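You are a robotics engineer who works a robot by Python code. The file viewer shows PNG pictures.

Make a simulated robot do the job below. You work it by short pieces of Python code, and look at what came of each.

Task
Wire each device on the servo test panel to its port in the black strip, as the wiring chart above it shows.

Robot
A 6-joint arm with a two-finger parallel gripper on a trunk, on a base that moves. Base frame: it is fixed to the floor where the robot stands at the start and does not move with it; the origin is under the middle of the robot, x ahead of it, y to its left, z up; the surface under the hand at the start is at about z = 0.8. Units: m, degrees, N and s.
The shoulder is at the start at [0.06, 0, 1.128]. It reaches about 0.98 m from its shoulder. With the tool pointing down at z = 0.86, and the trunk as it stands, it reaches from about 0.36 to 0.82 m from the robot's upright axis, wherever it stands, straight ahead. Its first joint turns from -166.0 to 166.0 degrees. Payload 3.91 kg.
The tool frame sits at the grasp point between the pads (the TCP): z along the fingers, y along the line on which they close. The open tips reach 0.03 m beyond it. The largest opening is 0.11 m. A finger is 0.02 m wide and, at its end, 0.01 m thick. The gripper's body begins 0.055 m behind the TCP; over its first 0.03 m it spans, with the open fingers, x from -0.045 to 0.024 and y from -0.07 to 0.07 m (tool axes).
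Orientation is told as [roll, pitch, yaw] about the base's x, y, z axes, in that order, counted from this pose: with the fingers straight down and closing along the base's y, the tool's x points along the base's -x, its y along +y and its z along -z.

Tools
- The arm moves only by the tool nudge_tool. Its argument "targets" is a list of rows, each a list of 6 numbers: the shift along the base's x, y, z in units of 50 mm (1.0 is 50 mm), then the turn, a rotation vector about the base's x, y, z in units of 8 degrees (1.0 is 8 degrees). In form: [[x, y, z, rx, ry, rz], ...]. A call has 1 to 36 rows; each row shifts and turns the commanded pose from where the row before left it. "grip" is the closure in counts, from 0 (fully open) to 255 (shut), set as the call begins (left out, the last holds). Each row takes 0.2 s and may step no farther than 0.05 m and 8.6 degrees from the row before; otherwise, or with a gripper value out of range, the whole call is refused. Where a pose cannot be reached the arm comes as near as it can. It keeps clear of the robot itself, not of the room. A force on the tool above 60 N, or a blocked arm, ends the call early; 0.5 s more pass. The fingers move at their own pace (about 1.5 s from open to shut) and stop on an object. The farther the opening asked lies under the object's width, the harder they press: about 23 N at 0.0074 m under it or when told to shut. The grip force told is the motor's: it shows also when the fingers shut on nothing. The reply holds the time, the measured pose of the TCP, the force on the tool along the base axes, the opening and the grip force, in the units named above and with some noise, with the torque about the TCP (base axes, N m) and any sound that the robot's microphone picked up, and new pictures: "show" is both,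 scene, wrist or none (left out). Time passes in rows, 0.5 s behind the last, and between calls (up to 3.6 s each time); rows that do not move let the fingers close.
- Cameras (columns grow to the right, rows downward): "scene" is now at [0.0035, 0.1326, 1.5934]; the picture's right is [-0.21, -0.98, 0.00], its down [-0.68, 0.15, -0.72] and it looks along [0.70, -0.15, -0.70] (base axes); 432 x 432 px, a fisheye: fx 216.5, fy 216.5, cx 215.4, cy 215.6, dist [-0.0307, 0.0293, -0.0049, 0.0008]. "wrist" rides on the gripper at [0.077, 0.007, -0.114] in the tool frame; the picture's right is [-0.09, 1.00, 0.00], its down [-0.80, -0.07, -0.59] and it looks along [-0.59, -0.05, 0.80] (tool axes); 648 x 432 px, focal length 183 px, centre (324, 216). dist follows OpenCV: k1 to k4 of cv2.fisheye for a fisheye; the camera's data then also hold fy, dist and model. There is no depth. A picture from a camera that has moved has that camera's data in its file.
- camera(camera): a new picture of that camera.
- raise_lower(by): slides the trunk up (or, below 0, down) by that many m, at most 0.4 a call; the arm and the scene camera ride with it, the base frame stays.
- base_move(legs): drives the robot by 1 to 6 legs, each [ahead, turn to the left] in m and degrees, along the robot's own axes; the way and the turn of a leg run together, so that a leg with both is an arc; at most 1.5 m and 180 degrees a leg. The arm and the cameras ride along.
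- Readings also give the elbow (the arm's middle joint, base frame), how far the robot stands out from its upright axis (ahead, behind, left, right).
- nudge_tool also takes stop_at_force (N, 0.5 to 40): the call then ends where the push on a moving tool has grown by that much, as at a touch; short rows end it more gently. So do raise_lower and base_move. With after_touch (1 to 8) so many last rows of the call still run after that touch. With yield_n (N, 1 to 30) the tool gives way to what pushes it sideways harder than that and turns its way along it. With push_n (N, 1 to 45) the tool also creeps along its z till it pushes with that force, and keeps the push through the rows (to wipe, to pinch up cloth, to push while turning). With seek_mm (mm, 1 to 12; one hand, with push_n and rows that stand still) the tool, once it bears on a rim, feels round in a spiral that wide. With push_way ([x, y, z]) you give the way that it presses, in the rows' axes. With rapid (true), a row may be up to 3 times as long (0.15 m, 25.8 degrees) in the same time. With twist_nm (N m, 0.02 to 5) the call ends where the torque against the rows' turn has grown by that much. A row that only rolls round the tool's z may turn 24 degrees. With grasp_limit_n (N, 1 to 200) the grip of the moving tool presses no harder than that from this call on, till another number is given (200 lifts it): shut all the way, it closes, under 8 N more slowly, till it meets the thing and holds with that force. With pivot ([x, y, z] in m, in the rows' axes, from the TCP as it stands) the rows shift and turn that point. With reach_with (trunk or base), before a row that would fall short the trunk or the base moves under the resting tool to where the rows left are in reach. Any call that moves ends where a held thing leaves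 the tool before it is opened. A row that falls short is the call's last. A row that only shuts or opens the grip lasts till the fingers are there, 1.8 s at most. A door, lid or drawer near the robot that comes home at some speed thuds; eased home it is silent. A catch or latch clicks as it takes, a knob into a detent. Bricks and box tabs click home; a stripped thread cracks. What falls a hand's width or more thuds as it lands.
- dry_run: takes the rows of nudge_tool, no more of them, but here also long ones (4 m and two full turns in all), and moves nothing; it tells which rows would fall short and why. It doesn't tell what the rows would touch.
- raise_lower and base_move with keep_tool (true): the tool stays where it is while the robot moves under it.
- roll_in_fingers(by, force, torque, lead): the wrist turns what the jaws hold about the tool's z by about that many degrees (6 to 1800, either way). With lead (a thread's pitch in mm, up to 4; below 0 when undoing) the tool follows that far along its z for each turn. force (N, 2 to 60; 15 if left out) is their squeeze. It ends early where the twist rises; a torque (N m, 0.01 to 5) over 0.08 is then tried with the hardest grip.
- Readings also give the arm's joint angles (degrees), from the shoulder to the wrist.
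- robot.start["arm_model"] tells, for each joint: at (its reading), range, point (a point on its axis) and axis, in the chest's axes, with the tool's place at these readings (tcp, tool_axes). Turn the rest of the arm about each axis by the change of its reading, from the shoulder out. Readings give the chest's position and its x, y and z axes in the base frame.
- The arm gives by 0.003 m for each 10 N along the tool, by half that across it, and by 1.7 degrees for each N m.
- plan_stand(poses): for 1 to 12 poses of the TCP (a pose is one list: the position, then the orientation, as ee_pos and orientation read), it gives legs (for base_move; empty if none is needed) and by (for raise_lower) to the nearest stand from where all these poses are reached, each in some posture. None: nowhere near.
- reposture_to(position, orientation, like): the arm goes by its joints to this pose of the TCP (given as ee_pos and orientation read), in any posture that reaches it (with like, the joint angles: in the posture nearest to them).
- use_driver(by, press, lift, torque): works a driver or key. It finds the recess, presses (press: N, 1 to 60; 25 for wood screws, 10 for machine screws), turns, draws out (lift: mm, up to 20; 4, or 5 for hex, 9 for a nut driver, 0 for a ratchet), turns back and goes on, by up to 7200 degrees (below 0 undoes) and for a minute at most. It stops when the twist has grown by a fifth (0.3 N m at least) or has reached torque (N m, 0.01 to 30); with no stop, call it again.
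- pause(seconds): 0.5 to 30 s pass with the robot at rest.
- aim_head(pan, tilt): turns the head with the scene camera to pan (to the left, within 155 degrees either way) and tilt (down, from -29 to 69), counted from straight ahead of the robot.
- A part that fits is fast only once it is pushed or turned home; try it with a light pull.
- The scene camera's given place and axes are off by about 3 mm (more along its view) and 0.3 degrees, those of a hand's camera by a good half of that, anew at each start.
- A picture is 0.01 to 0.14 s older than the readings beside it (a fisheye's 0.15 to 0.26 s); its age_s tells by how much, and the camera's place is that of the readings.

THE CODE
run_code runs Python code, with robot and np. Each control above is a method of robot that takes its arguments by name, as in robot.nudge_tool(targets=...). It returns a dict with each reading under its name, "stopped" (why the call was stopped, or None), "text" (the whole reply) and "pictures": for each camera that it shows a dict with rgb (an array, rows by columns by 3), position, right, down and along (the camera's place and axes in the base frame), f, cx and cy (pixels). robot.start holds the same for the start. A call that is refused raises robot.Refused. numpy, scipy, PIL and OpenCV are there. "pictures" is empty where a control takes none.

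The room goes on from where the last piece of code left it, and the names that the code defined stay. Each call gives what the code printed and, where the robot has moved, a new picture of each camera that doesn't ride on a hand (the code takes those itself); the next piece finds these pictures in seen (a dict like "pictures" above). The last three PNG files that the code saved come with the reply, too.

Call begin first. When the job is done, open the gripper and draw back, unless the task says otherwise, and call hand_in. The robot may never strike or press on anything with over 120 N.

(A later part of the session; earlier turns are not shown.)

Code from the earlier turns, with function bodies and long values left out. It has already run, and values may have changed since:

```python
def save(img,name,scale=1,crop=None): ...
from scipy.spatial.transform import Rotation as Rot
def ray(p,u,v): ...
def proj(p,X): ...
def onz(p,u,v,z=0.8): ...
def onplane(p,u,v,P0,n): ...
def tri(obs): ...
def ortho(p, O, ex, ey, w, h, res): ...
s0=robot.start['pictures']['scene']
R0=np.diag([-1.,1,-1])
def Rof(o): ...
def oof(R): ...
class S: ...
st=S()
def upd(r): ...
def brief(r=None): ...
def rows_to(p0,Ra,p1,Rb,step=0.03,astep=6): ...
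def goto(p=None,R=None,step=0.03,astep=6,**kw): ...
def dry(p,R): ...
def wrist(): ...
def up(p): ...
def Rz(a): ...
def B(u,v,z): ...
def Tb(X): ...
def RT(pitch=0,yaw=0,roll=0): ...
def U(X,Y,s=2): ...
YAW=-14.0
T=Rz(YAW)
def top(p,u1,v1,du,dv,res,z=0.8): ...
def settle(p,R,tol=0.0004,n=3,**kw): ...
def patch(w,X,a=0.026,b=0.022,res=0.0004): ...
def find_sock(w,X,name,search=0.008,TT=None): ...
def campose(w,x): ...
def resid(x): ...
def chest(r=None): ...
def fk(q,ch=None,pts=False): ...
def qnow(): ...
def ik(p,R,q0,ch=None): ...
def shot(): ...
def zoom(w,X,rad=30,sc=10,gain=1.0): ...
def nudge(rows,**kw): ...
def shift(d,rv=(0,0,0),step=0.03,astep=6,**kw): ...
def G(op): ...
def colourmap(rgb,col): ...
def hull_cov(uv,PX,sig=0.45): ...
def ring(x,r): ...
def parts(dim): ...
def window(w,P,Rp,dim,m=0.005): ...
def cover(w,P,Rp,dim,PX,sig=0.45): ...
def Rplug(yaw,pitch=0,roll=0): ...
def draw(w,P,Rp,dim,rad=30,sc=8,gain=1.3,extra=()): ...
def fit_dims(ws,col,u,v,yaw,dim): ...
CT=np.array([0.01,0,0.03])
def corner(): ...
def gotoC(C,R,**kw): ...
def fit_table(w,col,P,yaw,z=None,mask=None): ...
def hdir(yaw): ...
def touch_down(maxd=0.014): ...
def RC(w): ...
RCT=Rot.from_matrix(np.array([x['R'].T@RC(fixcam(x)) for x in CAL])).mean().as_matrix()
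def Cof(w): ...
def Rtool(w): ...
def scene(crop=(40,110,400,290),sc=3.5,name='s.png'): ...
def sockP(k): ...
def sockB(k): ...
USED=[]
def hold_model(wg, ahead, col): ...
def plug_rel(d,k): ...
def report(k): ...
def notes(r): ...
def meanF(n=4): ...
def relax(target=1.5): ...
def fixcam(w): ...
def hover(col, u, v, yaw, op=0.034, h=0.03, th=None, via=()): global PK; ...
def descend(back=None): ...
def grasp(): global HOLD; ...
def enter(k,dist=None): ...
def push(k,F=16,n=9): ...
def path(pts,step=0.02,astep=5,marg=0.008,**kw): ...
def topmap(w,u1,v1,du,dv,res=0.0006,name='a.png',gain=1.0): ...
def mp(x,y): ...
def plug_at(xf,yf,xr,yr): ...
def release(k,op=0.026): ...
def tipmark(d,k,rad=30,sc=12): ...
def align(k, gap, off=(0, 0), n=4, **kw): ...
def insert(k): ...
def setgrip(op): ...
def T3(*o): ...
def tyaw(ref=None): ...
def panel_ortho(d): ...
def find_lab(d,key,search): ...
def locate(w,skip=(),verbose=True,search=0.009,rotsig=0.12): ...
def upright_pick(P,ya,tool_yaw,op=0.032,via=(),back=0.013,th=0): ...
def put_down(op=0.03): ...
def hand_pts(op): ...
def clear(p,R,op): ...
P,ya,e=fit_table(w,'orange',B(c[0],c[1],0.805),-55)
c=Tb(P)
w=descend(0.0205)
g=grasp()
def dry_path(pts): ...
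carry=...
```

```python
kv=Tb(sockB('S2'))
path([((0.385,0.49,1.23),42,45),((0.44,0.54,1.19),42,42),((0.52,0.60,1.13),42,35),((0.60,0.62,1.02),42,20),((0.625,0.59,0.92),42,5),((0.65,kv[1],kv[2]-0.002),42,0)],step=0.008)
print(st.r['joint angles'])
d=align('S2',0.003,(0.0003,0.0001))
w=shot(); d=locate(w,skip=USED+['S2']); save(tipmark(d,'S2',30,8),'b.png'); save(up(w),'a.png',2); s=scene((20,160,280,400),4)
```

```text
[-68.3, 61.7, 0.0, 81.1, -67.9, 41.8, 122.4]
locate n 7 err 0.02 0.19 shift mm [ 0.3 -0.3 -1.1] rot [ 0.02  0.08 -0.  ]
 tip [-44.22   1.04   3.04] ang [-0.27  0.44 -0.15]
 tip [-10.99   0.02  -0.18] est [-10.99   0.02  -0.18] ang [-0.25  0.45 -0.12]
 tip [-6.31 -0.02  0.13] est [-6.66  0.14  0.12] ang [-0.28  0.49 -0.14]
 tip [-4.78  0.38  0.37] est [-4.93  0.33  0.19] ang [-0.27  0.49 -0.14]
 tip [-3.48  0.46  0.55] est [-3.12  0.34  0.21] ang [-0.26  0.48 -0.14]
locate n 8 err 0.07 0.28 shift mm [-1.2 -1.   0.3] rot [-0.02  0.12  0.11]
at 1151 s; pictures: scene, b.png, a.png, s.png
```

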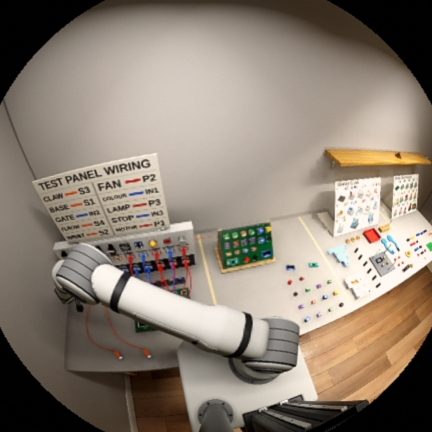

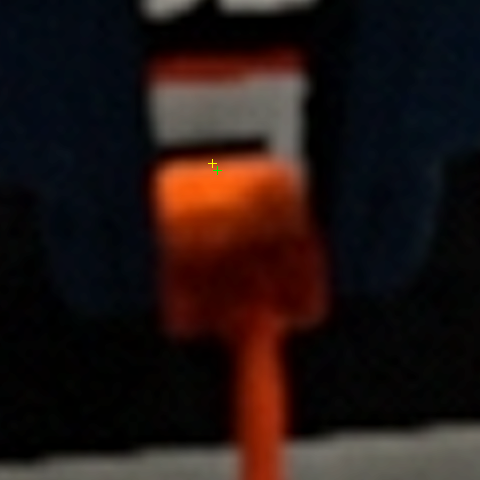

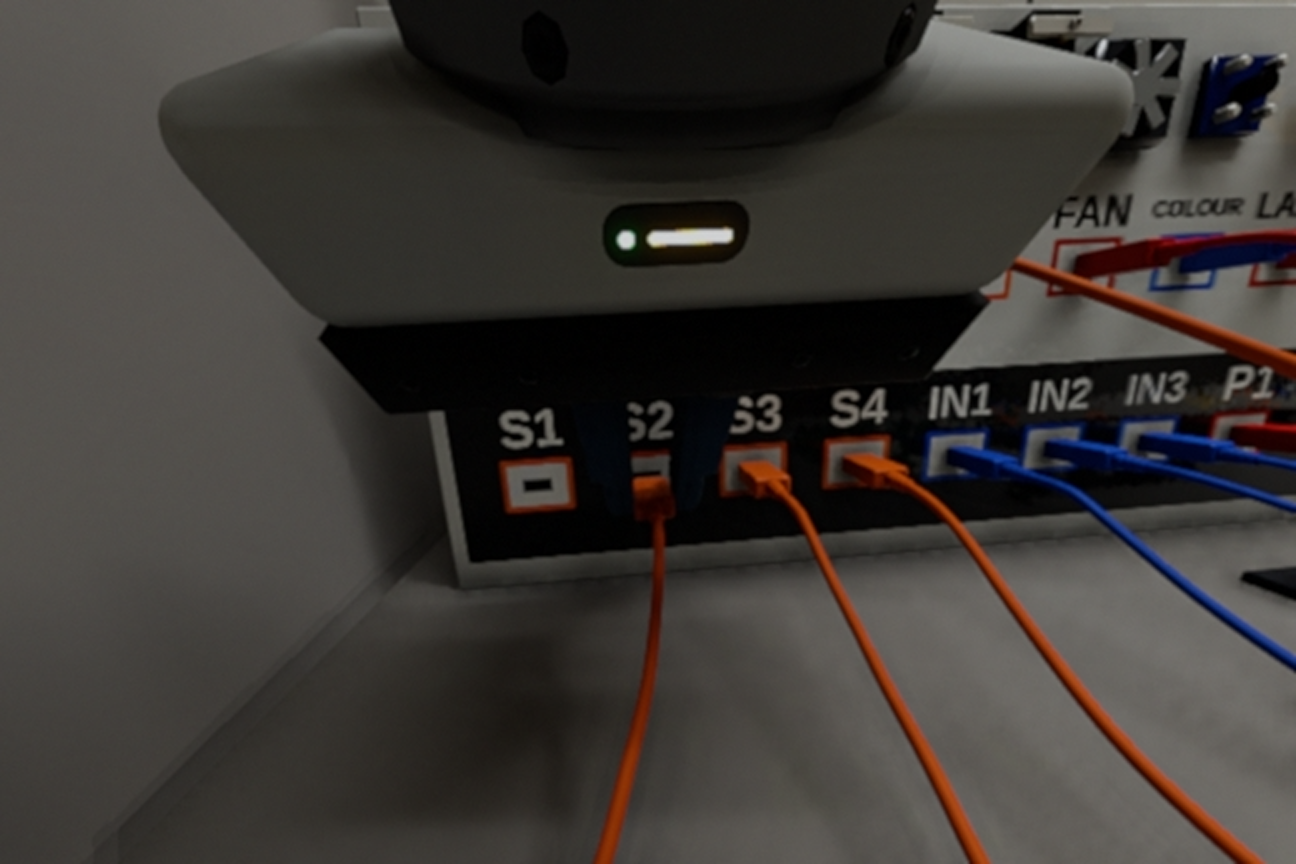

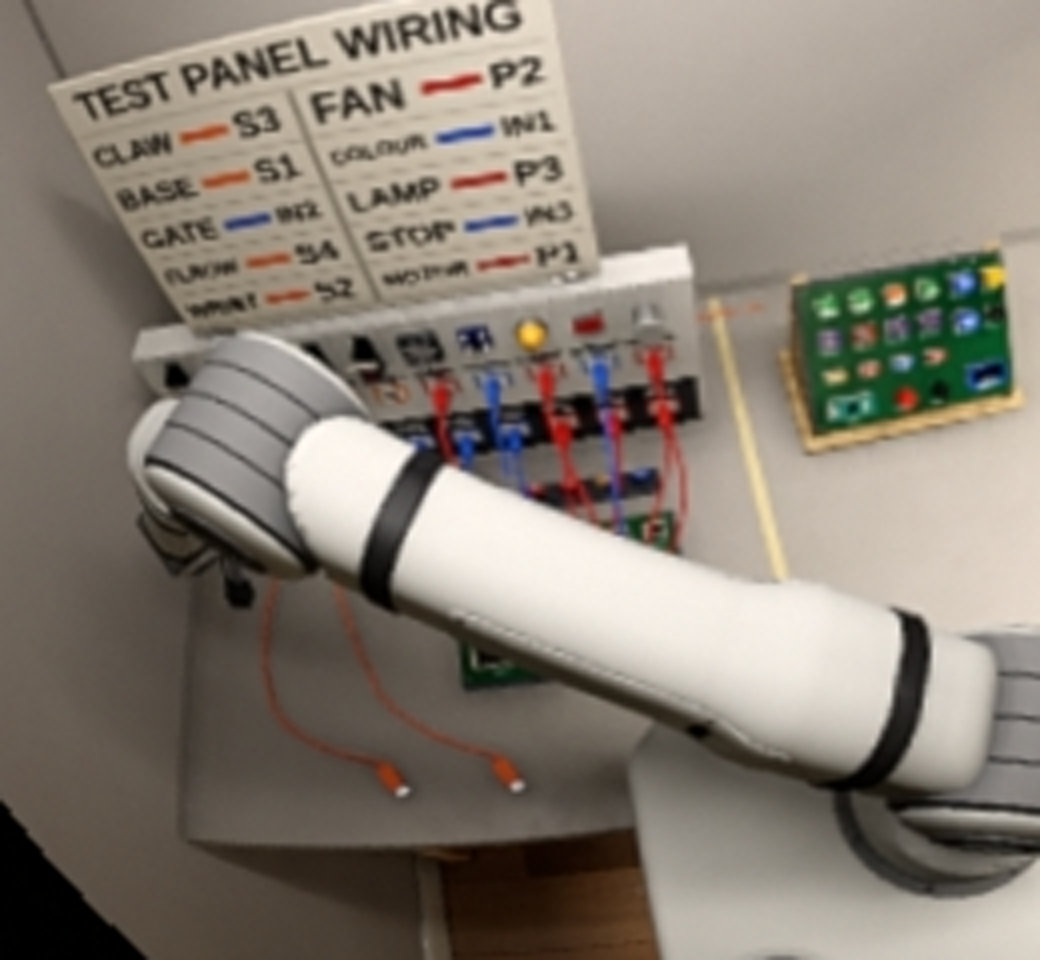

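```python
ok,w=insert('S2'); print(ok)
save(zoom(w,sockB('S2'),50,8,1.8),'b.png')
if ok:
    path([((0.58,0.55,0.98),28,5),((0.43,0.47,0.97),0,10)],grip=G(0.11))
    w=shot(); topmap(w,0.66,0.72,0.38,0.62,0.0005,gain=1.5)
```

```text
["stopped in row 14: the force on the tool changed by as much as was asked; the commanded pose now lies on the row's line, as far along as the tool got"] F [-1.7 -0.6  0.1]
 tip [4.47 0.31 0.28] ang [-0.26  0.44 -0.15] F [-0.3  0.   0.3] open 0.015
['heard: snap'] F [-14.4  -1.8   0.1]
 tip [10.05  0.31  0.19] ang [-0.16  0.95 -0.08] F [-14.7  -2.3   1.4] open 0.015
[] F [-16.6  -1.7   1.6]
 tip [10.03  0.32  0.18] ang [-0.15  1.05 -0.03] F [-17.   -2.    1.3] open 0.015
C to panel [-23.1   0.3  -2.3]
 tip [10.    0.32  0.25] ang [-0.05  0.32 -0.1 ] F [ 2.4 -1.  -1. ] open 0.015
[] F [ 0.2  0.5 -0.1]
True
at 1174 s; pictures: scene, b.png, a.png
```

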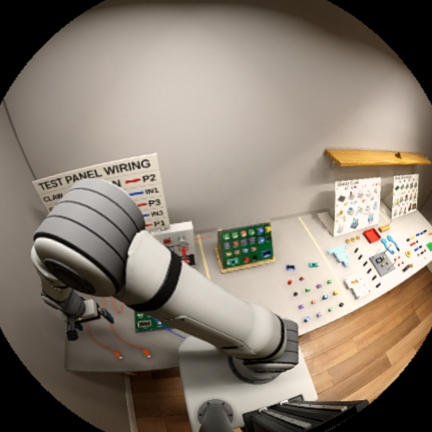

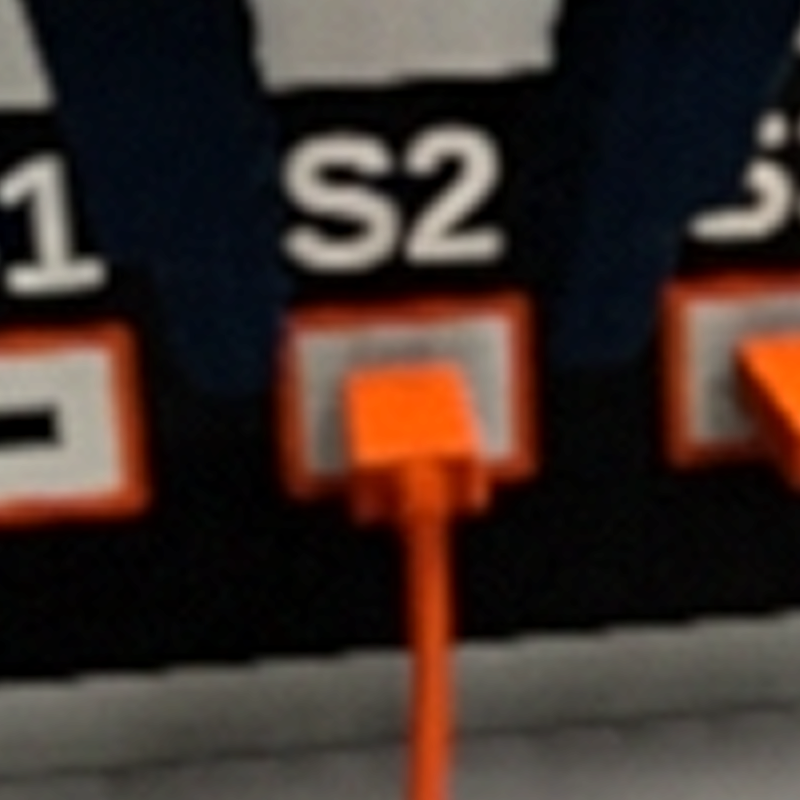

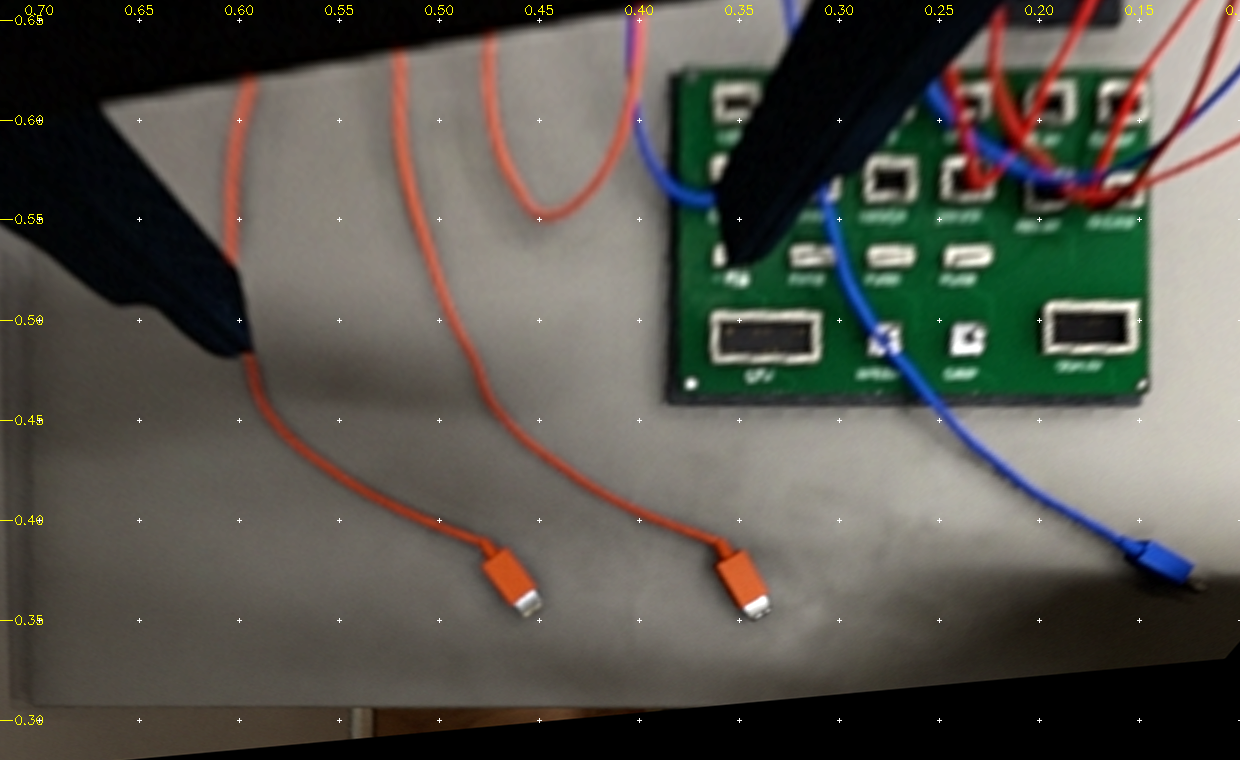

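```python
u,v,ya=plug_at(521,595,495,554); ya%=360
P,ya,e=fit_table(w,'orange',B(u,v,0.805),ya); print(u,v,Tb(P),ya,e); u,v=Tb(P)[:2]
setgrip(0.034)
w=hover('orange',u,v,ya,op=0.034,via=[((0.42,0.47,0.95),12,90),((0.40,0.47,0.92),25,160)])
PK['yaw']=(PK['yaw']+ya)/2
w=descend(0.0205); g=grasp(); save(np.hstack([PK['im'],PK['im2'],g]),'b.png')
```

```text
0.36250000000000004 0.45949999999999996 [0.3622 0.4588 0.8038] 216.81100897343606 0.16039294853522915
plug [0.3636 0.457  0.8038] 221.3 res 0.2 q [-68.2, 63.4, 0.0, 82.1, 20.5, 73.4, -162.7]
 touch z 0.8011 rel mm [24.2 -0.9  3.3] yaw 3.7 res 0.249
 touch z 0.7993 rel mm [19.9  1.2  3.3] yaw 4.0 res 0.24
t 1196.5 pos [0.4898, 0.3695, 0.849] ori [0.1, -42.1, -154.8] F [0.0, 0.2, -0.3] T [0.01, 0.03, -0.01] open 0.0151 gf 23.0 stop None
at 1197 s; pictures: scene, b.png
```

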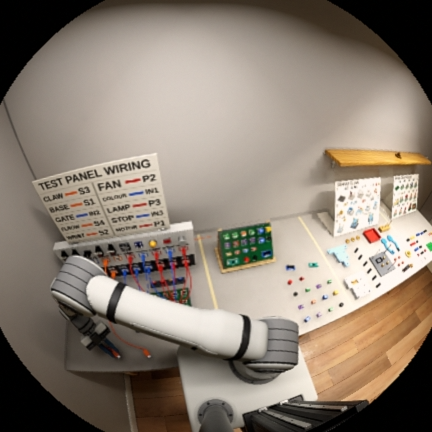

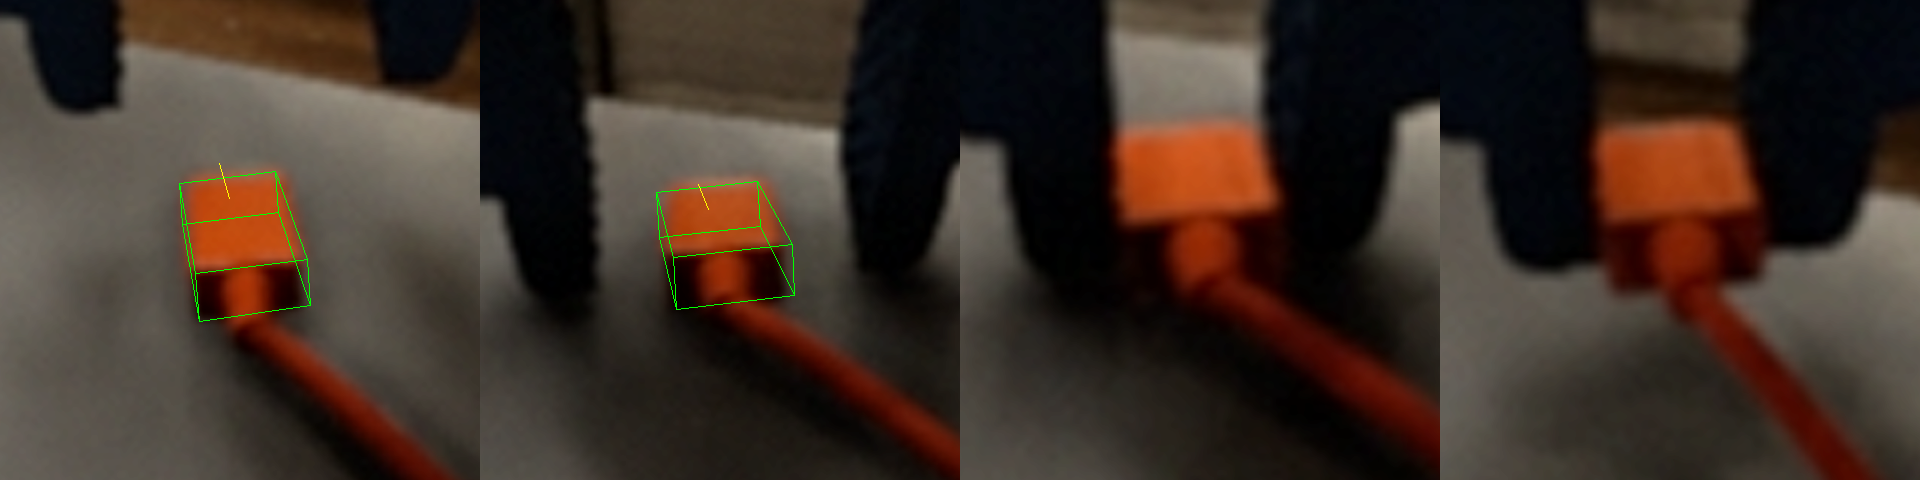

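```python
kv=Tb(sockB('WRIST'))
path([((0.41,0.48,0.92),42,205),((0.44,0.52,1.02),42,150),((0.47,0.54,1.04),42,90),((0.51,0.48,1.03),42,35),((0.57,kv[1]+0.005,0.99),42,0),((0.65,kv[1],kv[2]-0.002),42,0)],step=0.012,astep=4)
print(st.r['joint angles'])
d=align('WRIST',0.003,(0.0003,0.0001))
w=shot(); d=locate(w,skip=USED+['WRIST']); save(tipmark(d,'WRIST',30,8),'b.png'); save(up(w),'a.png',2)
```

```text
Traceback (most recent call last):
  File "code95", line 3, in <module>
    path([((0.41,0.48,0.92),42,205),((0.44,0.52,1.02),42,150),((0.47,0.54,1.04),42,90),((0.51,0.48,1.03),42,35),((0.57,kv[1]+0.005,0.99),42,0),((0.65,kv[1],kv[2]-0.002),42,0)],step=0.012,astep=4)
    ~~~~^^^^^^^^^^^^^^^^^^^^^^^^^^^^^^^^^^^^^^^^^^^^^^^^^^^^^^^^^^^^^^^^^^^^^^^^^^^^^^^^^^^^^^^^^^^^^^^^^^^^^^^^^^^^^^^^^^^^^^^^^^^^^^^^^^^^^^^^^^^^^^^^^^^^^^^^^^^^^^^^^^^^^^^^^^^^^^^^^^^^^^^^^^^
  File "code38", line 26, in path
    if e>0.01 or (q<QR[:,0]).any() or (q>QR[:,1]).any(): raise RuntimeError(f'reach {c} q {np.round(q)} e {e:.3f}')
                                                         ^^^^^^^^^^^^^^^^^^^^^^^^^^^^^^^^^^^^^^^^^^^^^^^^^^^^^^^^^^
RuntimeError: reach (0.51, 0.48, 1.03) q [ -67.   22.  125.  180.    9. -180.] e 0.000
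at 1197 s; pictures: none, as the robot has not moved
```

```python
path([((0.41,0.48,0.92),38,205),((0.44,0.52,1.02),20,150),((0.48,0.54,1.04),15,90),((0.52,0.48,1.03),15,30),((0.56,kv[1]+0.02,1.0),22,0),((0.60,kv[1],0.97),42,0),((0.65,kv[1],kv[2]-0.002),42,0)],step=0.012,astep=4)
print(st.r['joint angles'])
d=align('WRIST',0.003,(0.0003,0.0001))
w=shot(); d=locate(w,skip=USED+['WRIST']); save(tipmark(d,'WRIST',30,8),'b.png'); save(up(w),'a.png',2)
```

```text
[-60.8, 39.0, 0.0, 115.1, -87.2, 35.5, 139.2]
locate n 19 err 0.06 0.18 shift mm [-1.  -0.3  0.6] rot [-0.05  0.06  0.  ]
 tip [-46.03  -0.61  -0.59] ang [ 0.    0.33 -0.49]
 tip [-9.05 -0.28  0.08] est [-9.05 -0.28  0.08] ang [ 0.01  0.3  -0.48]
 tip [-6.78  0.27 -0.22] est [-6.89  0.28 -0.06] ang [ 0.    0.31 -0.47]
 tip [-4.89  1.62 -0.01] est [-4.96  0.74  0.06] ang [ 0.01  0.3  -0.47]
 tip [-2.89  0.4  -0.59] est [-2.97  0.33 -0.07] ang [ 0.01  0.31 -0.48]
locate n 20 err 0.07 0.17 shift mm [-0.3 -0.9 -0.2] rot [-0.03  0.09  0.07]
at 1220 s; pictures: scene, b.png, a.png
```

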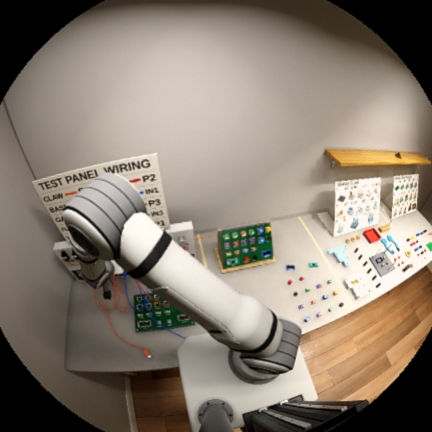

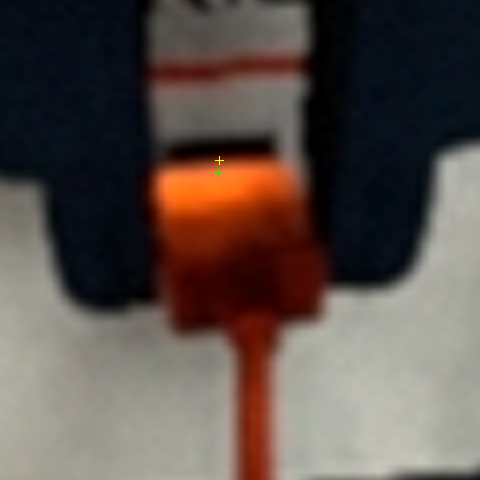

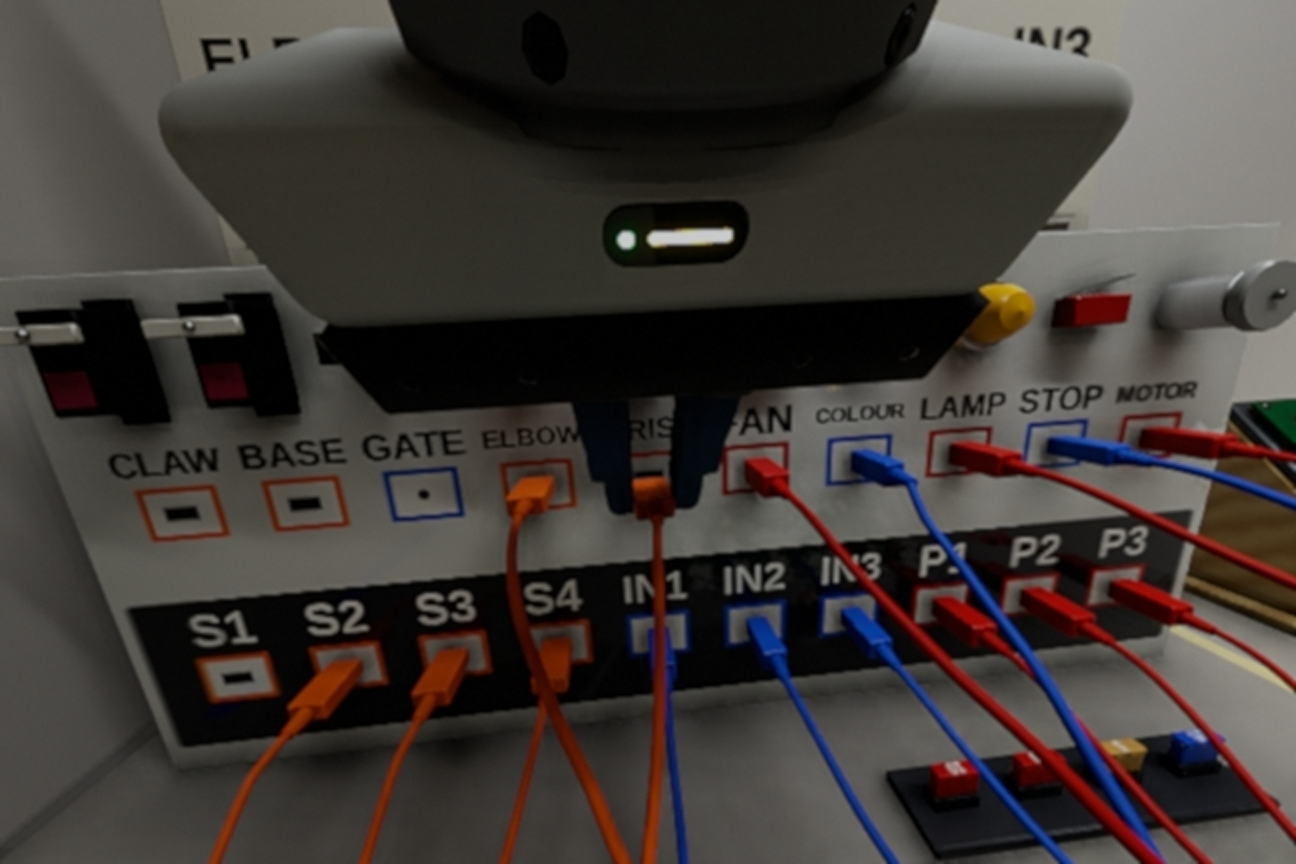

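```python
ok,w=insert('WRIST'); print(ok)
save(zoom(w,sockB('WRIST'),50,8,1.8),'b.png')
if ok:
    path([((0.61,0.40,1.04),20,0),((0.62,0.10,1.10),5,0),((0.72,-0.15,1.10),0,0),((0.835,-0.25,1.05),0,0)],grip=G(0.11))
    wr1=shot(); topmap(wr1,0.98,0.20,0.36,0.78,0.0006,name='a.png')
```

```text
["stopped in row 16: the force on the tool changed by as much as was asked; the commanded pose now lies on the row's line, as far along as the tool got"] F [-0.7  0.1 -0.2]
 tip [ 5.25 -0.23  0.03] ang [-0.08  0.71 -0.37] F [-0.4 -0.3 -0.3] open 0.0151
['heard: snap'] F [-15.    0.2   0.2]
 tip [10.79 -0.03 -0.08] ang [-0.02  1.32 -0.22] F [-15.2   0.3  -0. ] open 0.0151
[] F [-18.2  -3.3   0.8]
 tip [10.85  0.05 -0.1 ] ang [-0.1   1.45 -0.3 ] F [-18.5  -1.8   0.5] open 0.0151
C to panel [-21.1   0.2  -2.4]
 tip [10.79  0.04  0.06] ang [ 0.26  0.22 -0.22] F [2.1 1.2 0.2] open 0.0151
[] F [0.1 0.3 0.4]
True
at 1248 s; pictures: scene, b.png, a.png
```

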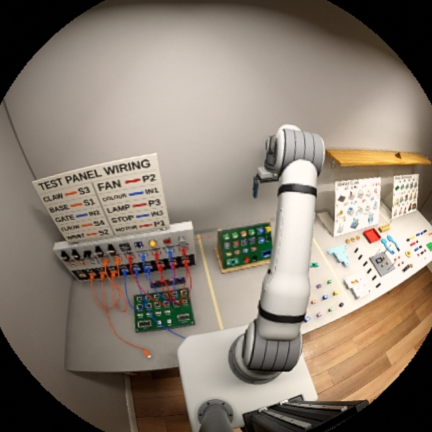

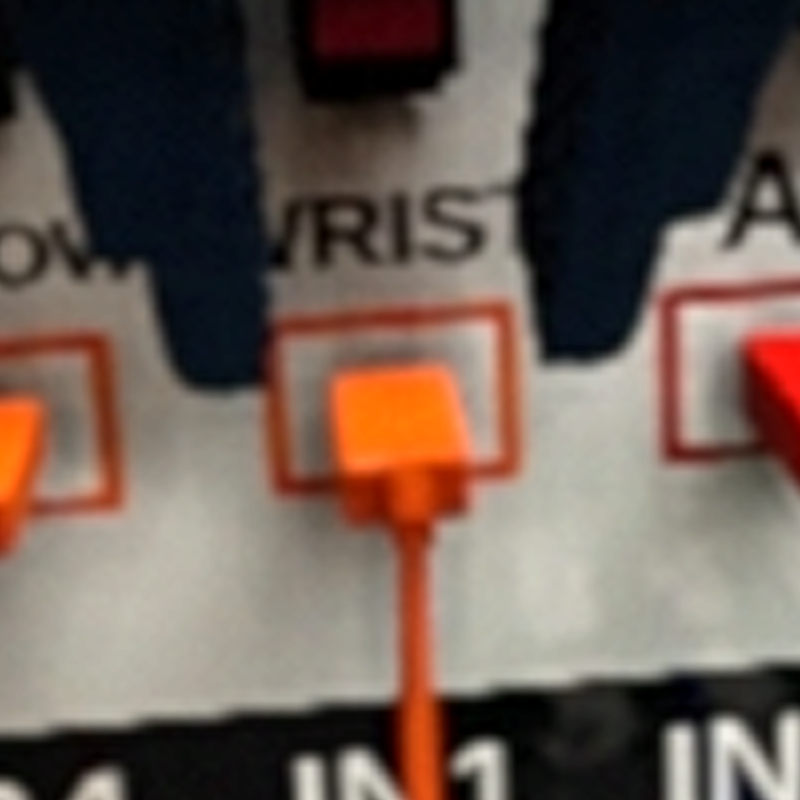

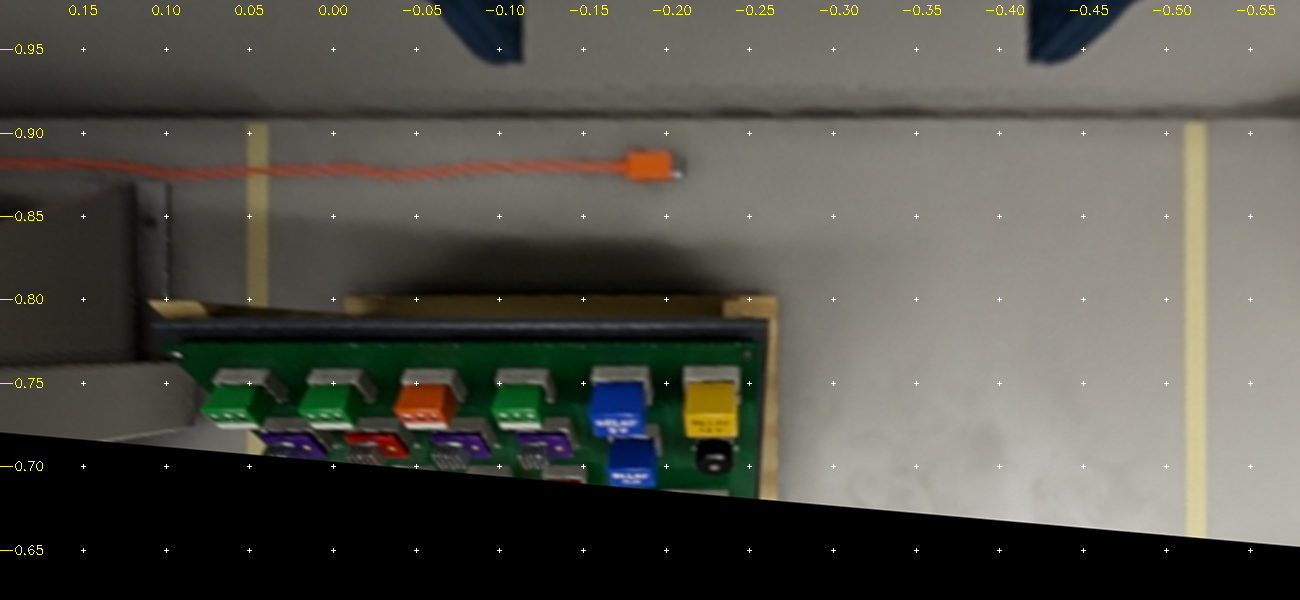

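```python
TIPS=np.array([[x,y,0.03] for x in(-0.01,0.01) for y in(-0.01,0.01)])
def low_pt(R):
    z=(TIPS@R.T)[:,2]; wt=np.exp(-(z-z.min())/0.0015); return (TIPS*wt[:,None]).sum(0)/wt.sum()
best=[]
for ro in range(0,61,5):
  for pi in range(0,41,5):
    for ya in range(-30,61,10):
        R=RT(pi,ya,ro); p=B(0.880,-0.187,0.8075)-R@low_pt(R); c=clear(p,R,0.0)
        best.append((min(c['wall'],c['stand'],c['table']-0.004),ro,pi,ya,{k:round(float(x),3) for k,x in c.items()}))
best.sort(key=lambda b:-b[0])
for b_ in best[:14]: print(b_[1:])
R=RT(10,0,45); print(Tb(R[:,2]),Tb(R[:,1]))
```

```text
(55, 5, -10, {'panel': 1.0, 'wall': 0.001, 'stand': -0.004, 'card': 0.16, 'table': 0.002})
(55, 0, -10, {'panel': 1.0, 'wall': -0.004, 'stand': -0.003, 'card': 0.159, 'table': 0.003})
(55, 10, -10, {'panel': 1.0, 'wall': 0.002, 'stand': -0.005, 'card': 0.161, 'table': 0.001})
(55, 15, -10, {'panel': 1.0, 'wall': 0.002, 'stand': -0.006, 'card': 0.163, 'table': -0.0})
(45, 25, 0, {'panel': 1.0, 'wall': -0.007, 'stand': -0.004, 'card': 0.183, 'table': 0.014})
(55, 20, -10, {'panel': 1.0, 'wall': 0.003, 'stand': -0.007, 'card': 0.165, 'table': -0.001})
(55, 25, -10, {'panel': 1.0, 'wall': 0.004, 'stand': -0.008, 'card': 0.167, 'table': -0.002})
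(50, 30, 0, {'panel': 1.0, 'wall': -0.008, 'stand': -0.007, 'card': 0.168, 'table': 0.005})
(50, 35, 0, {'panel': 1.0, 'wall': -0.005, 'stand': -0.009, 'card': 0.168, 'table': 0.003})
(45, 30, 0, {'panel': 1.0, 'wall': -0.004, 'stand': -0.009, 'card': 0.183, 'table': 0.013})
(60, 0, -10, {'panel': 1.0, 'wall': -0.003, 'stand': 0.005, 'card': 0.148, 'table': -0.006})
(45, 20, 0, {'panel': 1.0, 'wall': -0.01, 'stand': -0.004, 'card': 0.183, 'table': 0.016})
(45, 0, 0, {'panel': 1.0, 'wall': -0.01, 'stand': -0.004, 'card': 0.183, 'table': 0.022})
(50, 0, 0, {'panel': 1.0, 'wall': -0.01, 'stand': 0.006, 'card': 0.168, 'table': 0.013})
[ 0.1228  0.7071 -0.6964] [-0.1228  0.7071  0.6964]
at 1248 s; pictures: none, as the robot has not moved
```

```python
def RG(ro,pi,tw): return T@Rot.from_euler('x',ro,degrees=True).as_matrix()@Rot.from_euler('y',-pi,degrees=True).as_matrix()@R0@Rot.from_euler('z',tw,degrees=True).as_matrix()
def eul(R): o=oof(R); return (-o[1],o[2]-YAW,o[0])
best=[]
for ro in range(20,61,3):
  for pi in range(0,36,3):
    for tw in range(-40,41,5):
        R=RG(ro,pi,tw); p=B(0.880,-0.187,0.8075)-R@low_pt(R); c=clear(p,R,0.0)
        best.append((min(c['wall'],c['stand'],c['table']-0.004),ro,pi,tw,{k:round(float(x),3) for k,x in c.items()}))
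best.sort(key=lambda b:-b[0])
for b_ in best[:14]: print(b_[1:],np.round(eul(RG(*b_[1:4]))))
```

```text
(53, 9, 0, {'panel': 1.0, 'wall': -0.001, 'stand': -0.001, 'card': 0.162, 'table': 0.005}) [ 5. -7. 53.]
(53, 18, -15, {'panel': 1.0, 'wall': -0.003, 'stand': -0.002, 'card': 0.169, 'table': 0.004}) [23. -5. 52.]
(56, 9, 5, {'panel': 1.0, 'wall': -0.003, 'stand': -0.001, 'card': 0.156, 'table': 0.0}) [  1. -10.  56.]
(56, 6, 0, {'panel': 1.0, 'wall': -0.004, 'stand': 0.009, 'card': 0.153, 'table': 0.0}) [ 3. -5. 56.]
(53, 6, 0, {'panel': 1.0, 'wall': -0.004, 'stand': 0.003, 'card': 0.161, 'table': 0.006}) [ 4. -5. 53.]
(53, 12, -5, {'panel': 1.0, 'wall': -0.004, 'stand': -0.001, 'card': 0.163, 'table': 0.004}) [11. -7. 53.]
(50, 6, 0, {'panel': 1.0, 'wall': -0.004, 'stand': -0.002, 'card': 0.169, 'table': 0.011}) [ 4. -5. 50.]
(53, 15, -10, {'panel': 1.0, 'wall': -0.004, 'stand': -0.002, 'card': 0.166, 'table': 0.004}) [17. -6. 53.]
(56, 9, 0, {'panel': 1.0, 'wall': -0.0, 'stand': 0.004, 'card': 0.155, 'table': -0.001}) [ 5. -7. 56.]
(56, 12, 0, {'panel': 1.0, 'wall': 0.003, 'stand': -0.001, 'card': 0.157, 'table': -0.001}) [  7. -10.  57.]
(56, 12, -5, {'panel': 1.0, 'wall': -0.004, 'stand': 0.003, 'card': 0.156, 'table': -0.002}) [11. -7. 56.]
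(56, 18, -15, {'panel': 1.0, 'wall': -0.003, 'stand': 0.001, 'card': 0.162, 'table': -0.002}) [22. -6. 55.]
(56, 15, -10, {'panel': 1.0, 'wall': -0.004, 'stand': 0.002, 'card': 0.159, 'table': -0.002}) [17. -7. 56.]
(56, 6, 5, {'panel': 1.0, 'wall': -0.006, 'stand': 0.003, 'card': 0.154, 'table': 0.001}) [-1. -8. 56.]
at 1248 s; pictures: none, as the robot has not moved
```

```python
CAMC=np.array([0.0712,0.0075,-0.1086])-RCT[:,2]*0.017
def hand_pts(op):
    f=[[x,s*(op/2+t),z] for x in(-0.01,0.01) for s in(-1,1) for t,z in((0,0.03),(0.01,0.03),(0.016,0.012),(0.02,-0.05))]
    b=[[x,y,z] for x in(-0.045,0.024) for y in(-0.071,-0.035,0,0.035,0.071) for z in(-0.055,-0.085,-0.12)]
    c=[list(CAMC+RCT@np.array([i,j,k])*0.017) for i in(-1,0,1) for j in(-1,0,1) for k in(-1,0,1)]
    br=[[x,y,-0.125-(0.08-x)*0.8-dz] for x in(0.045,0.06,0.075) for y in(-0.004,0.018) for dz in(0,0.03)]
    wr=[[0.046*np.cos(a),0.046*np.sin(a),z] for a in np.arange(8)*np.pi/4 for z in(-0.15,-0.2,-0.26)]
    return np.array(f+b+c+br+wr)
HP0=hand_pts(0.0)
def fastclear(c,Rt):
    X=c+(HP0-low_pt(Rt))@Rt.T; u,v,z=X.T
    ds=np.max([v+0.005,-0.258-v,0.66-u,u-0.795,z-0.957,(z-(0.845+(u-0.66)*1.15))/1.52],0).min()
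    return 0.916-u.max(),ds,z[16:].min()-0.8075+0.002
best=[]
for tilt in range(20,75,4):
  for az in range(20,111,5):
    for tw in range(-180,180,8):
        Rt=Rz(az)@Rot.from_euler('y',-tilt,degrees=True).as_matrix()@R0@Rz(tw)
        c=fastclear(np.array([0.877,-0.196,0.8075]),Rt); best.append((min(c),tilt,az,tw,np.round(c,3)))
best.sort(key=lambda b:-b[0])
seen_=[]
for b_ in best:
    if all(abs(b_[3]-t_)>20 for t_ in seen_) or len(seen_)<4:
        Rt=Rz(b_[2])@Rot.from_euler('y',-b_[1],degrees=True).as_matrix()@R0@Rz(b_[3]); print(b_[1:],np.round(eul(T@Rt)),'y',np.round(Rt[:,1],2),'x',np.round(Rt[:,0],2)); seen_.append(b_[3])
    if len(seen_)>10: break
```

```text
(52, 80, 84, array([0.001, 0.007, 0.005])) [ 5. -6. 52.] y [0.   0.62 0.78] x [-0.99  0.11 -0.08]
(52, 70, 68, array([0.   , 0.002, 0.006])) [17. -6. 50.] y [-0.16  0.66  0.73] x [-0.95  0.1  -0.3 ]
(48, 80, 84, array([-0.   , -0.   ,  0.012])) [ 4. -6. 48.] y [0.01 0.67 0.74] x [-0.99  0.1  -0.08]
(52, 75, 76, array([-0.001,  0.005,  0.005])) [11. -6. 51.] y [-0.08  0.64  0.76] x [-0.98  0.11 -0.19]
(48, 55, -92, array([ 0.01 , -0.002,  0.012])) [ -1. 146. -48.] y [-0.35 -0.57 -0.74] x [ 0.83 -0.55  0.03]
(56, 70, -68, array([-0.003, -0.002, -0.002])) [ 18. 147. -54.] y [-0.53 -0.36 -0.77] x [ 0.8  -0.51 -0.31]
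(64, 70, -180, array([-0.007, -0.006,  0.008])) [ -64. -110.   -0.] y [ 0.94 -0.34 -0.  ] x [0.15 0.41 0.9 ]
(32, 40, -116, array([-0.002, -0.007,  0.037])) [-13. 152. -29.] y [-0.3  -0.83 -0.48] x [ 0.86 -0.45  0.23]
(64, 65, 172, array([-0.003, -0.008,  0.   ])) [-63. -97.  16.] y [ 0.92 -0.36  0.13] x [0.06 0.45 0.89]
(28, 35, -140, array([-0.009, -0.008,  0.046])) [-21. 171. -19.] y [-0.03 -0.95 -0.3 ] x [ 0.92 -0.14  0.36]
(56, 65, 44, array([-0.005, -0.009,  0.006])) [37.  5. 46.] y [-0.49  0.66  0.58] x [-0.8  -0.07 -0.6 ]
at 1248 s; pictures: none, as the robot has not moved
```

```python
setgrip(0.0)
path([((0.82,-0.40,1.02),10,0),((0.84,-0.41,0.92),35,0),((0.885,-0.41,0.86),35,0)])
r=shift(B(0.045,0,0),step=0.0013,stop_at_force=2.0); notes(r)
lead=Tb(st.p+st.R@np.array([-0.01,0,0.03])); print('wall at',lead, 'body corner',Tb(st.p+st.R@np.array([-0.045,0,-0.055])))
shift(B(-0.04,0,0),step=0.008)
path([((0.83,-0.37,0.90),30,50)],grip=G(0.05))
ws1=shot(); save(up(ws1),'a.png',2)
```

```text
["stopped in row 27: the force on the tool changed by as much as was asked; the commanded pose now lies on the row's line, as far along as the tool got"] F [ 0.1 -0.1  0.6]
wall at [ 0.9326 -0.4105  0.874 ] body corner [ 0.9125 -0.4104  0.9637]
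at 1265 s; pictures: scene, a.png
```

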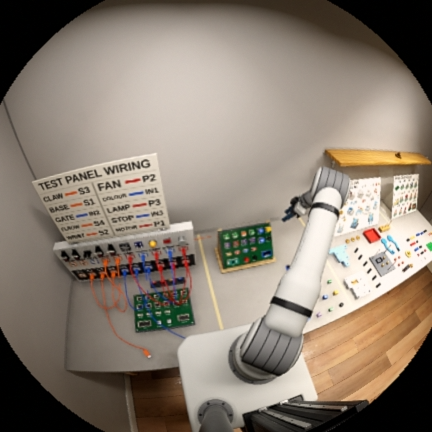

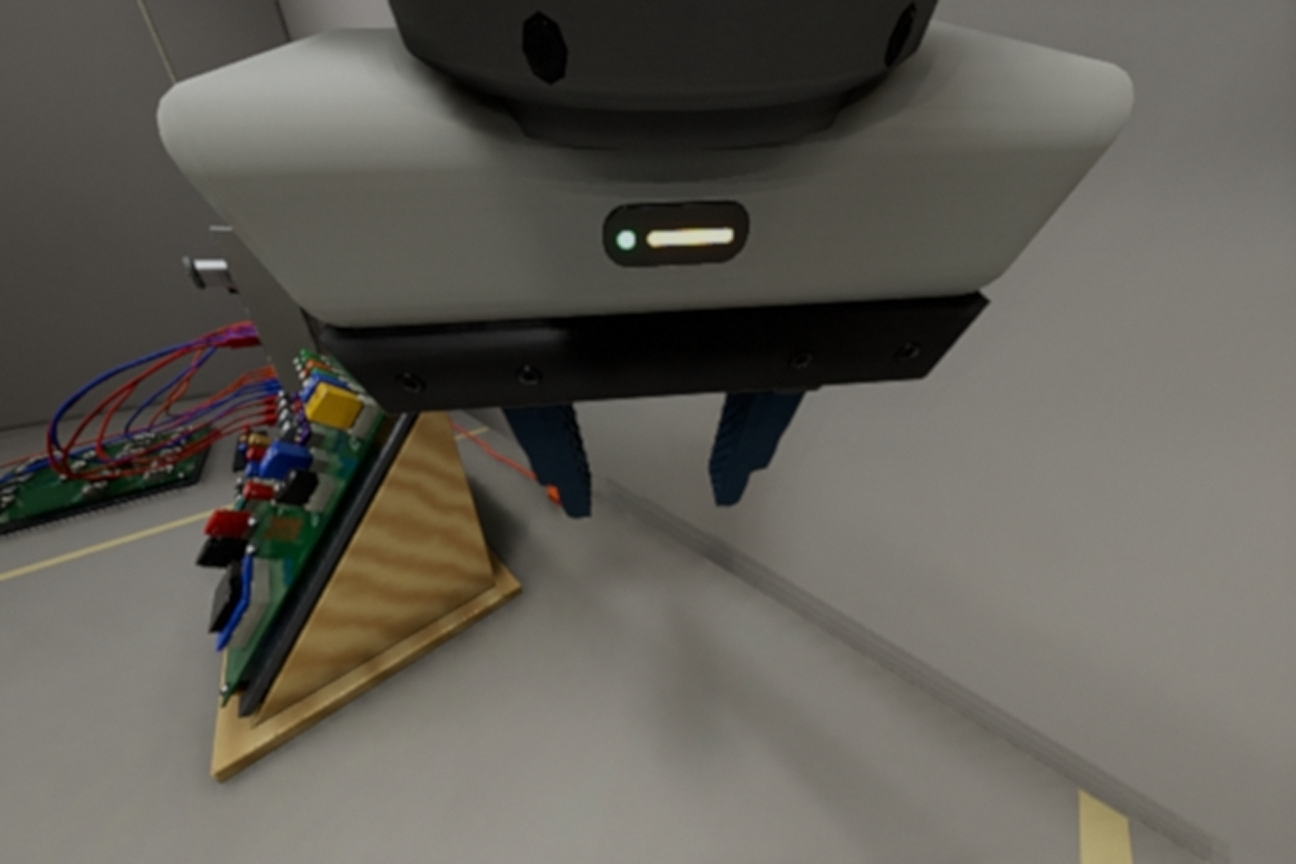

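```python
print('side triangle corners',Tb(onz(ws1,*U(497,583),0.806)),Tb(onz(ws1,*U(256,724),0.806)),'base',Tb(onz(ws1,*U(521,590),0.803)))
UW=0.931
def fc(X):
    u,v,z=X.T
    ds=np.max([v+0.005,-0.258-v,0.66-u,u-0.795,z-0.957,(z-(0.845+(u-0.66)*1.15))/1.52],0).min()
    return UW-u.max(),ds,z[16:].min()-0.8005
best=[]
for ro in range(20,61,3):
  for pi in range(-6,25,3):
    for tw in range(-20,21,5):
        Rt=T.T@RG(ro,pi,tw); c=fc(np.array([0.8795,-0.192,0.8075])+(HP0-low_pt(Rt))@Rt.T); best.append((min(c),ro,pi,tw,np.round(c,3)))
best.sort(key=lambda b:-b[0])
for b_ in best[:6]: print('press',b_[1:])
HP1=hand_pts(0.03); best=[]
for flip in(0,1):
  for tilt in range(0,70,2):
    for az in range(40,100,3):
      for ro in (-8,0,8):
        Rt=Rz(az)@Rot.from_euler('y',-tilt,degrees=True).as_matrix()@R0@Rz(180*flip)@Rot.from_euler('x',ro,degrees=True).as_matrix()
        cpt=np.array([0.01 if not flip else -0.01,0,0.03])
        c=fc(np.array([0.8805,-0.198,0.801])+(HP1-cpt)@Rt.T); best.append((min(c),flip,tilt,az,ro,np.round(c,3)))
best.sort(key=lambda b:-b[0])
for b_ in best[:6]: print('pinch',b_[1:])
```

```text
side triangle corners [ 0.7941 -0.2516  0.806 ] [ 0.6789 -0.2515  0.806 ] base [ 0.8034 -0.2659  0.803 ]
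press (53, 3, 0, array([0.009, 0.012, 0.009]))
press (53, 6, 0, array([0.012, 0.008, 0.008]))
press (53, 9, -5, array([0.007, 0.008, 0.007]))
press (53, 15, -15, array([0.007, 0.007, 0.007]))
press (53, 3, 5, array([0.007, 0.007, 0.008]))
press (53, 12, -10, array([0.006, 0.008, 0.007]))
pinch (1, 62, 73, 0, array([-0.  ,  0.  ,  0.01]))
pinch (1, 64, 73, 0, array([ 0.001, -0.   ,  0.006]))
pinch (1, 64, 64, 8, array([-0.001,  0.002,  0.002]))
pinch (1, 66, 73, 0, array([ 0.001, -0.001,  0.003]))
pinch (1, 66, 61, 8, array([ 0.005, -0.001, -0.001]))
pinch (1, 66, 64, 8, array([ 0.   ,  0.001, -0.001]))
at 1265 s; pictures: none, as the robot has not moved
```

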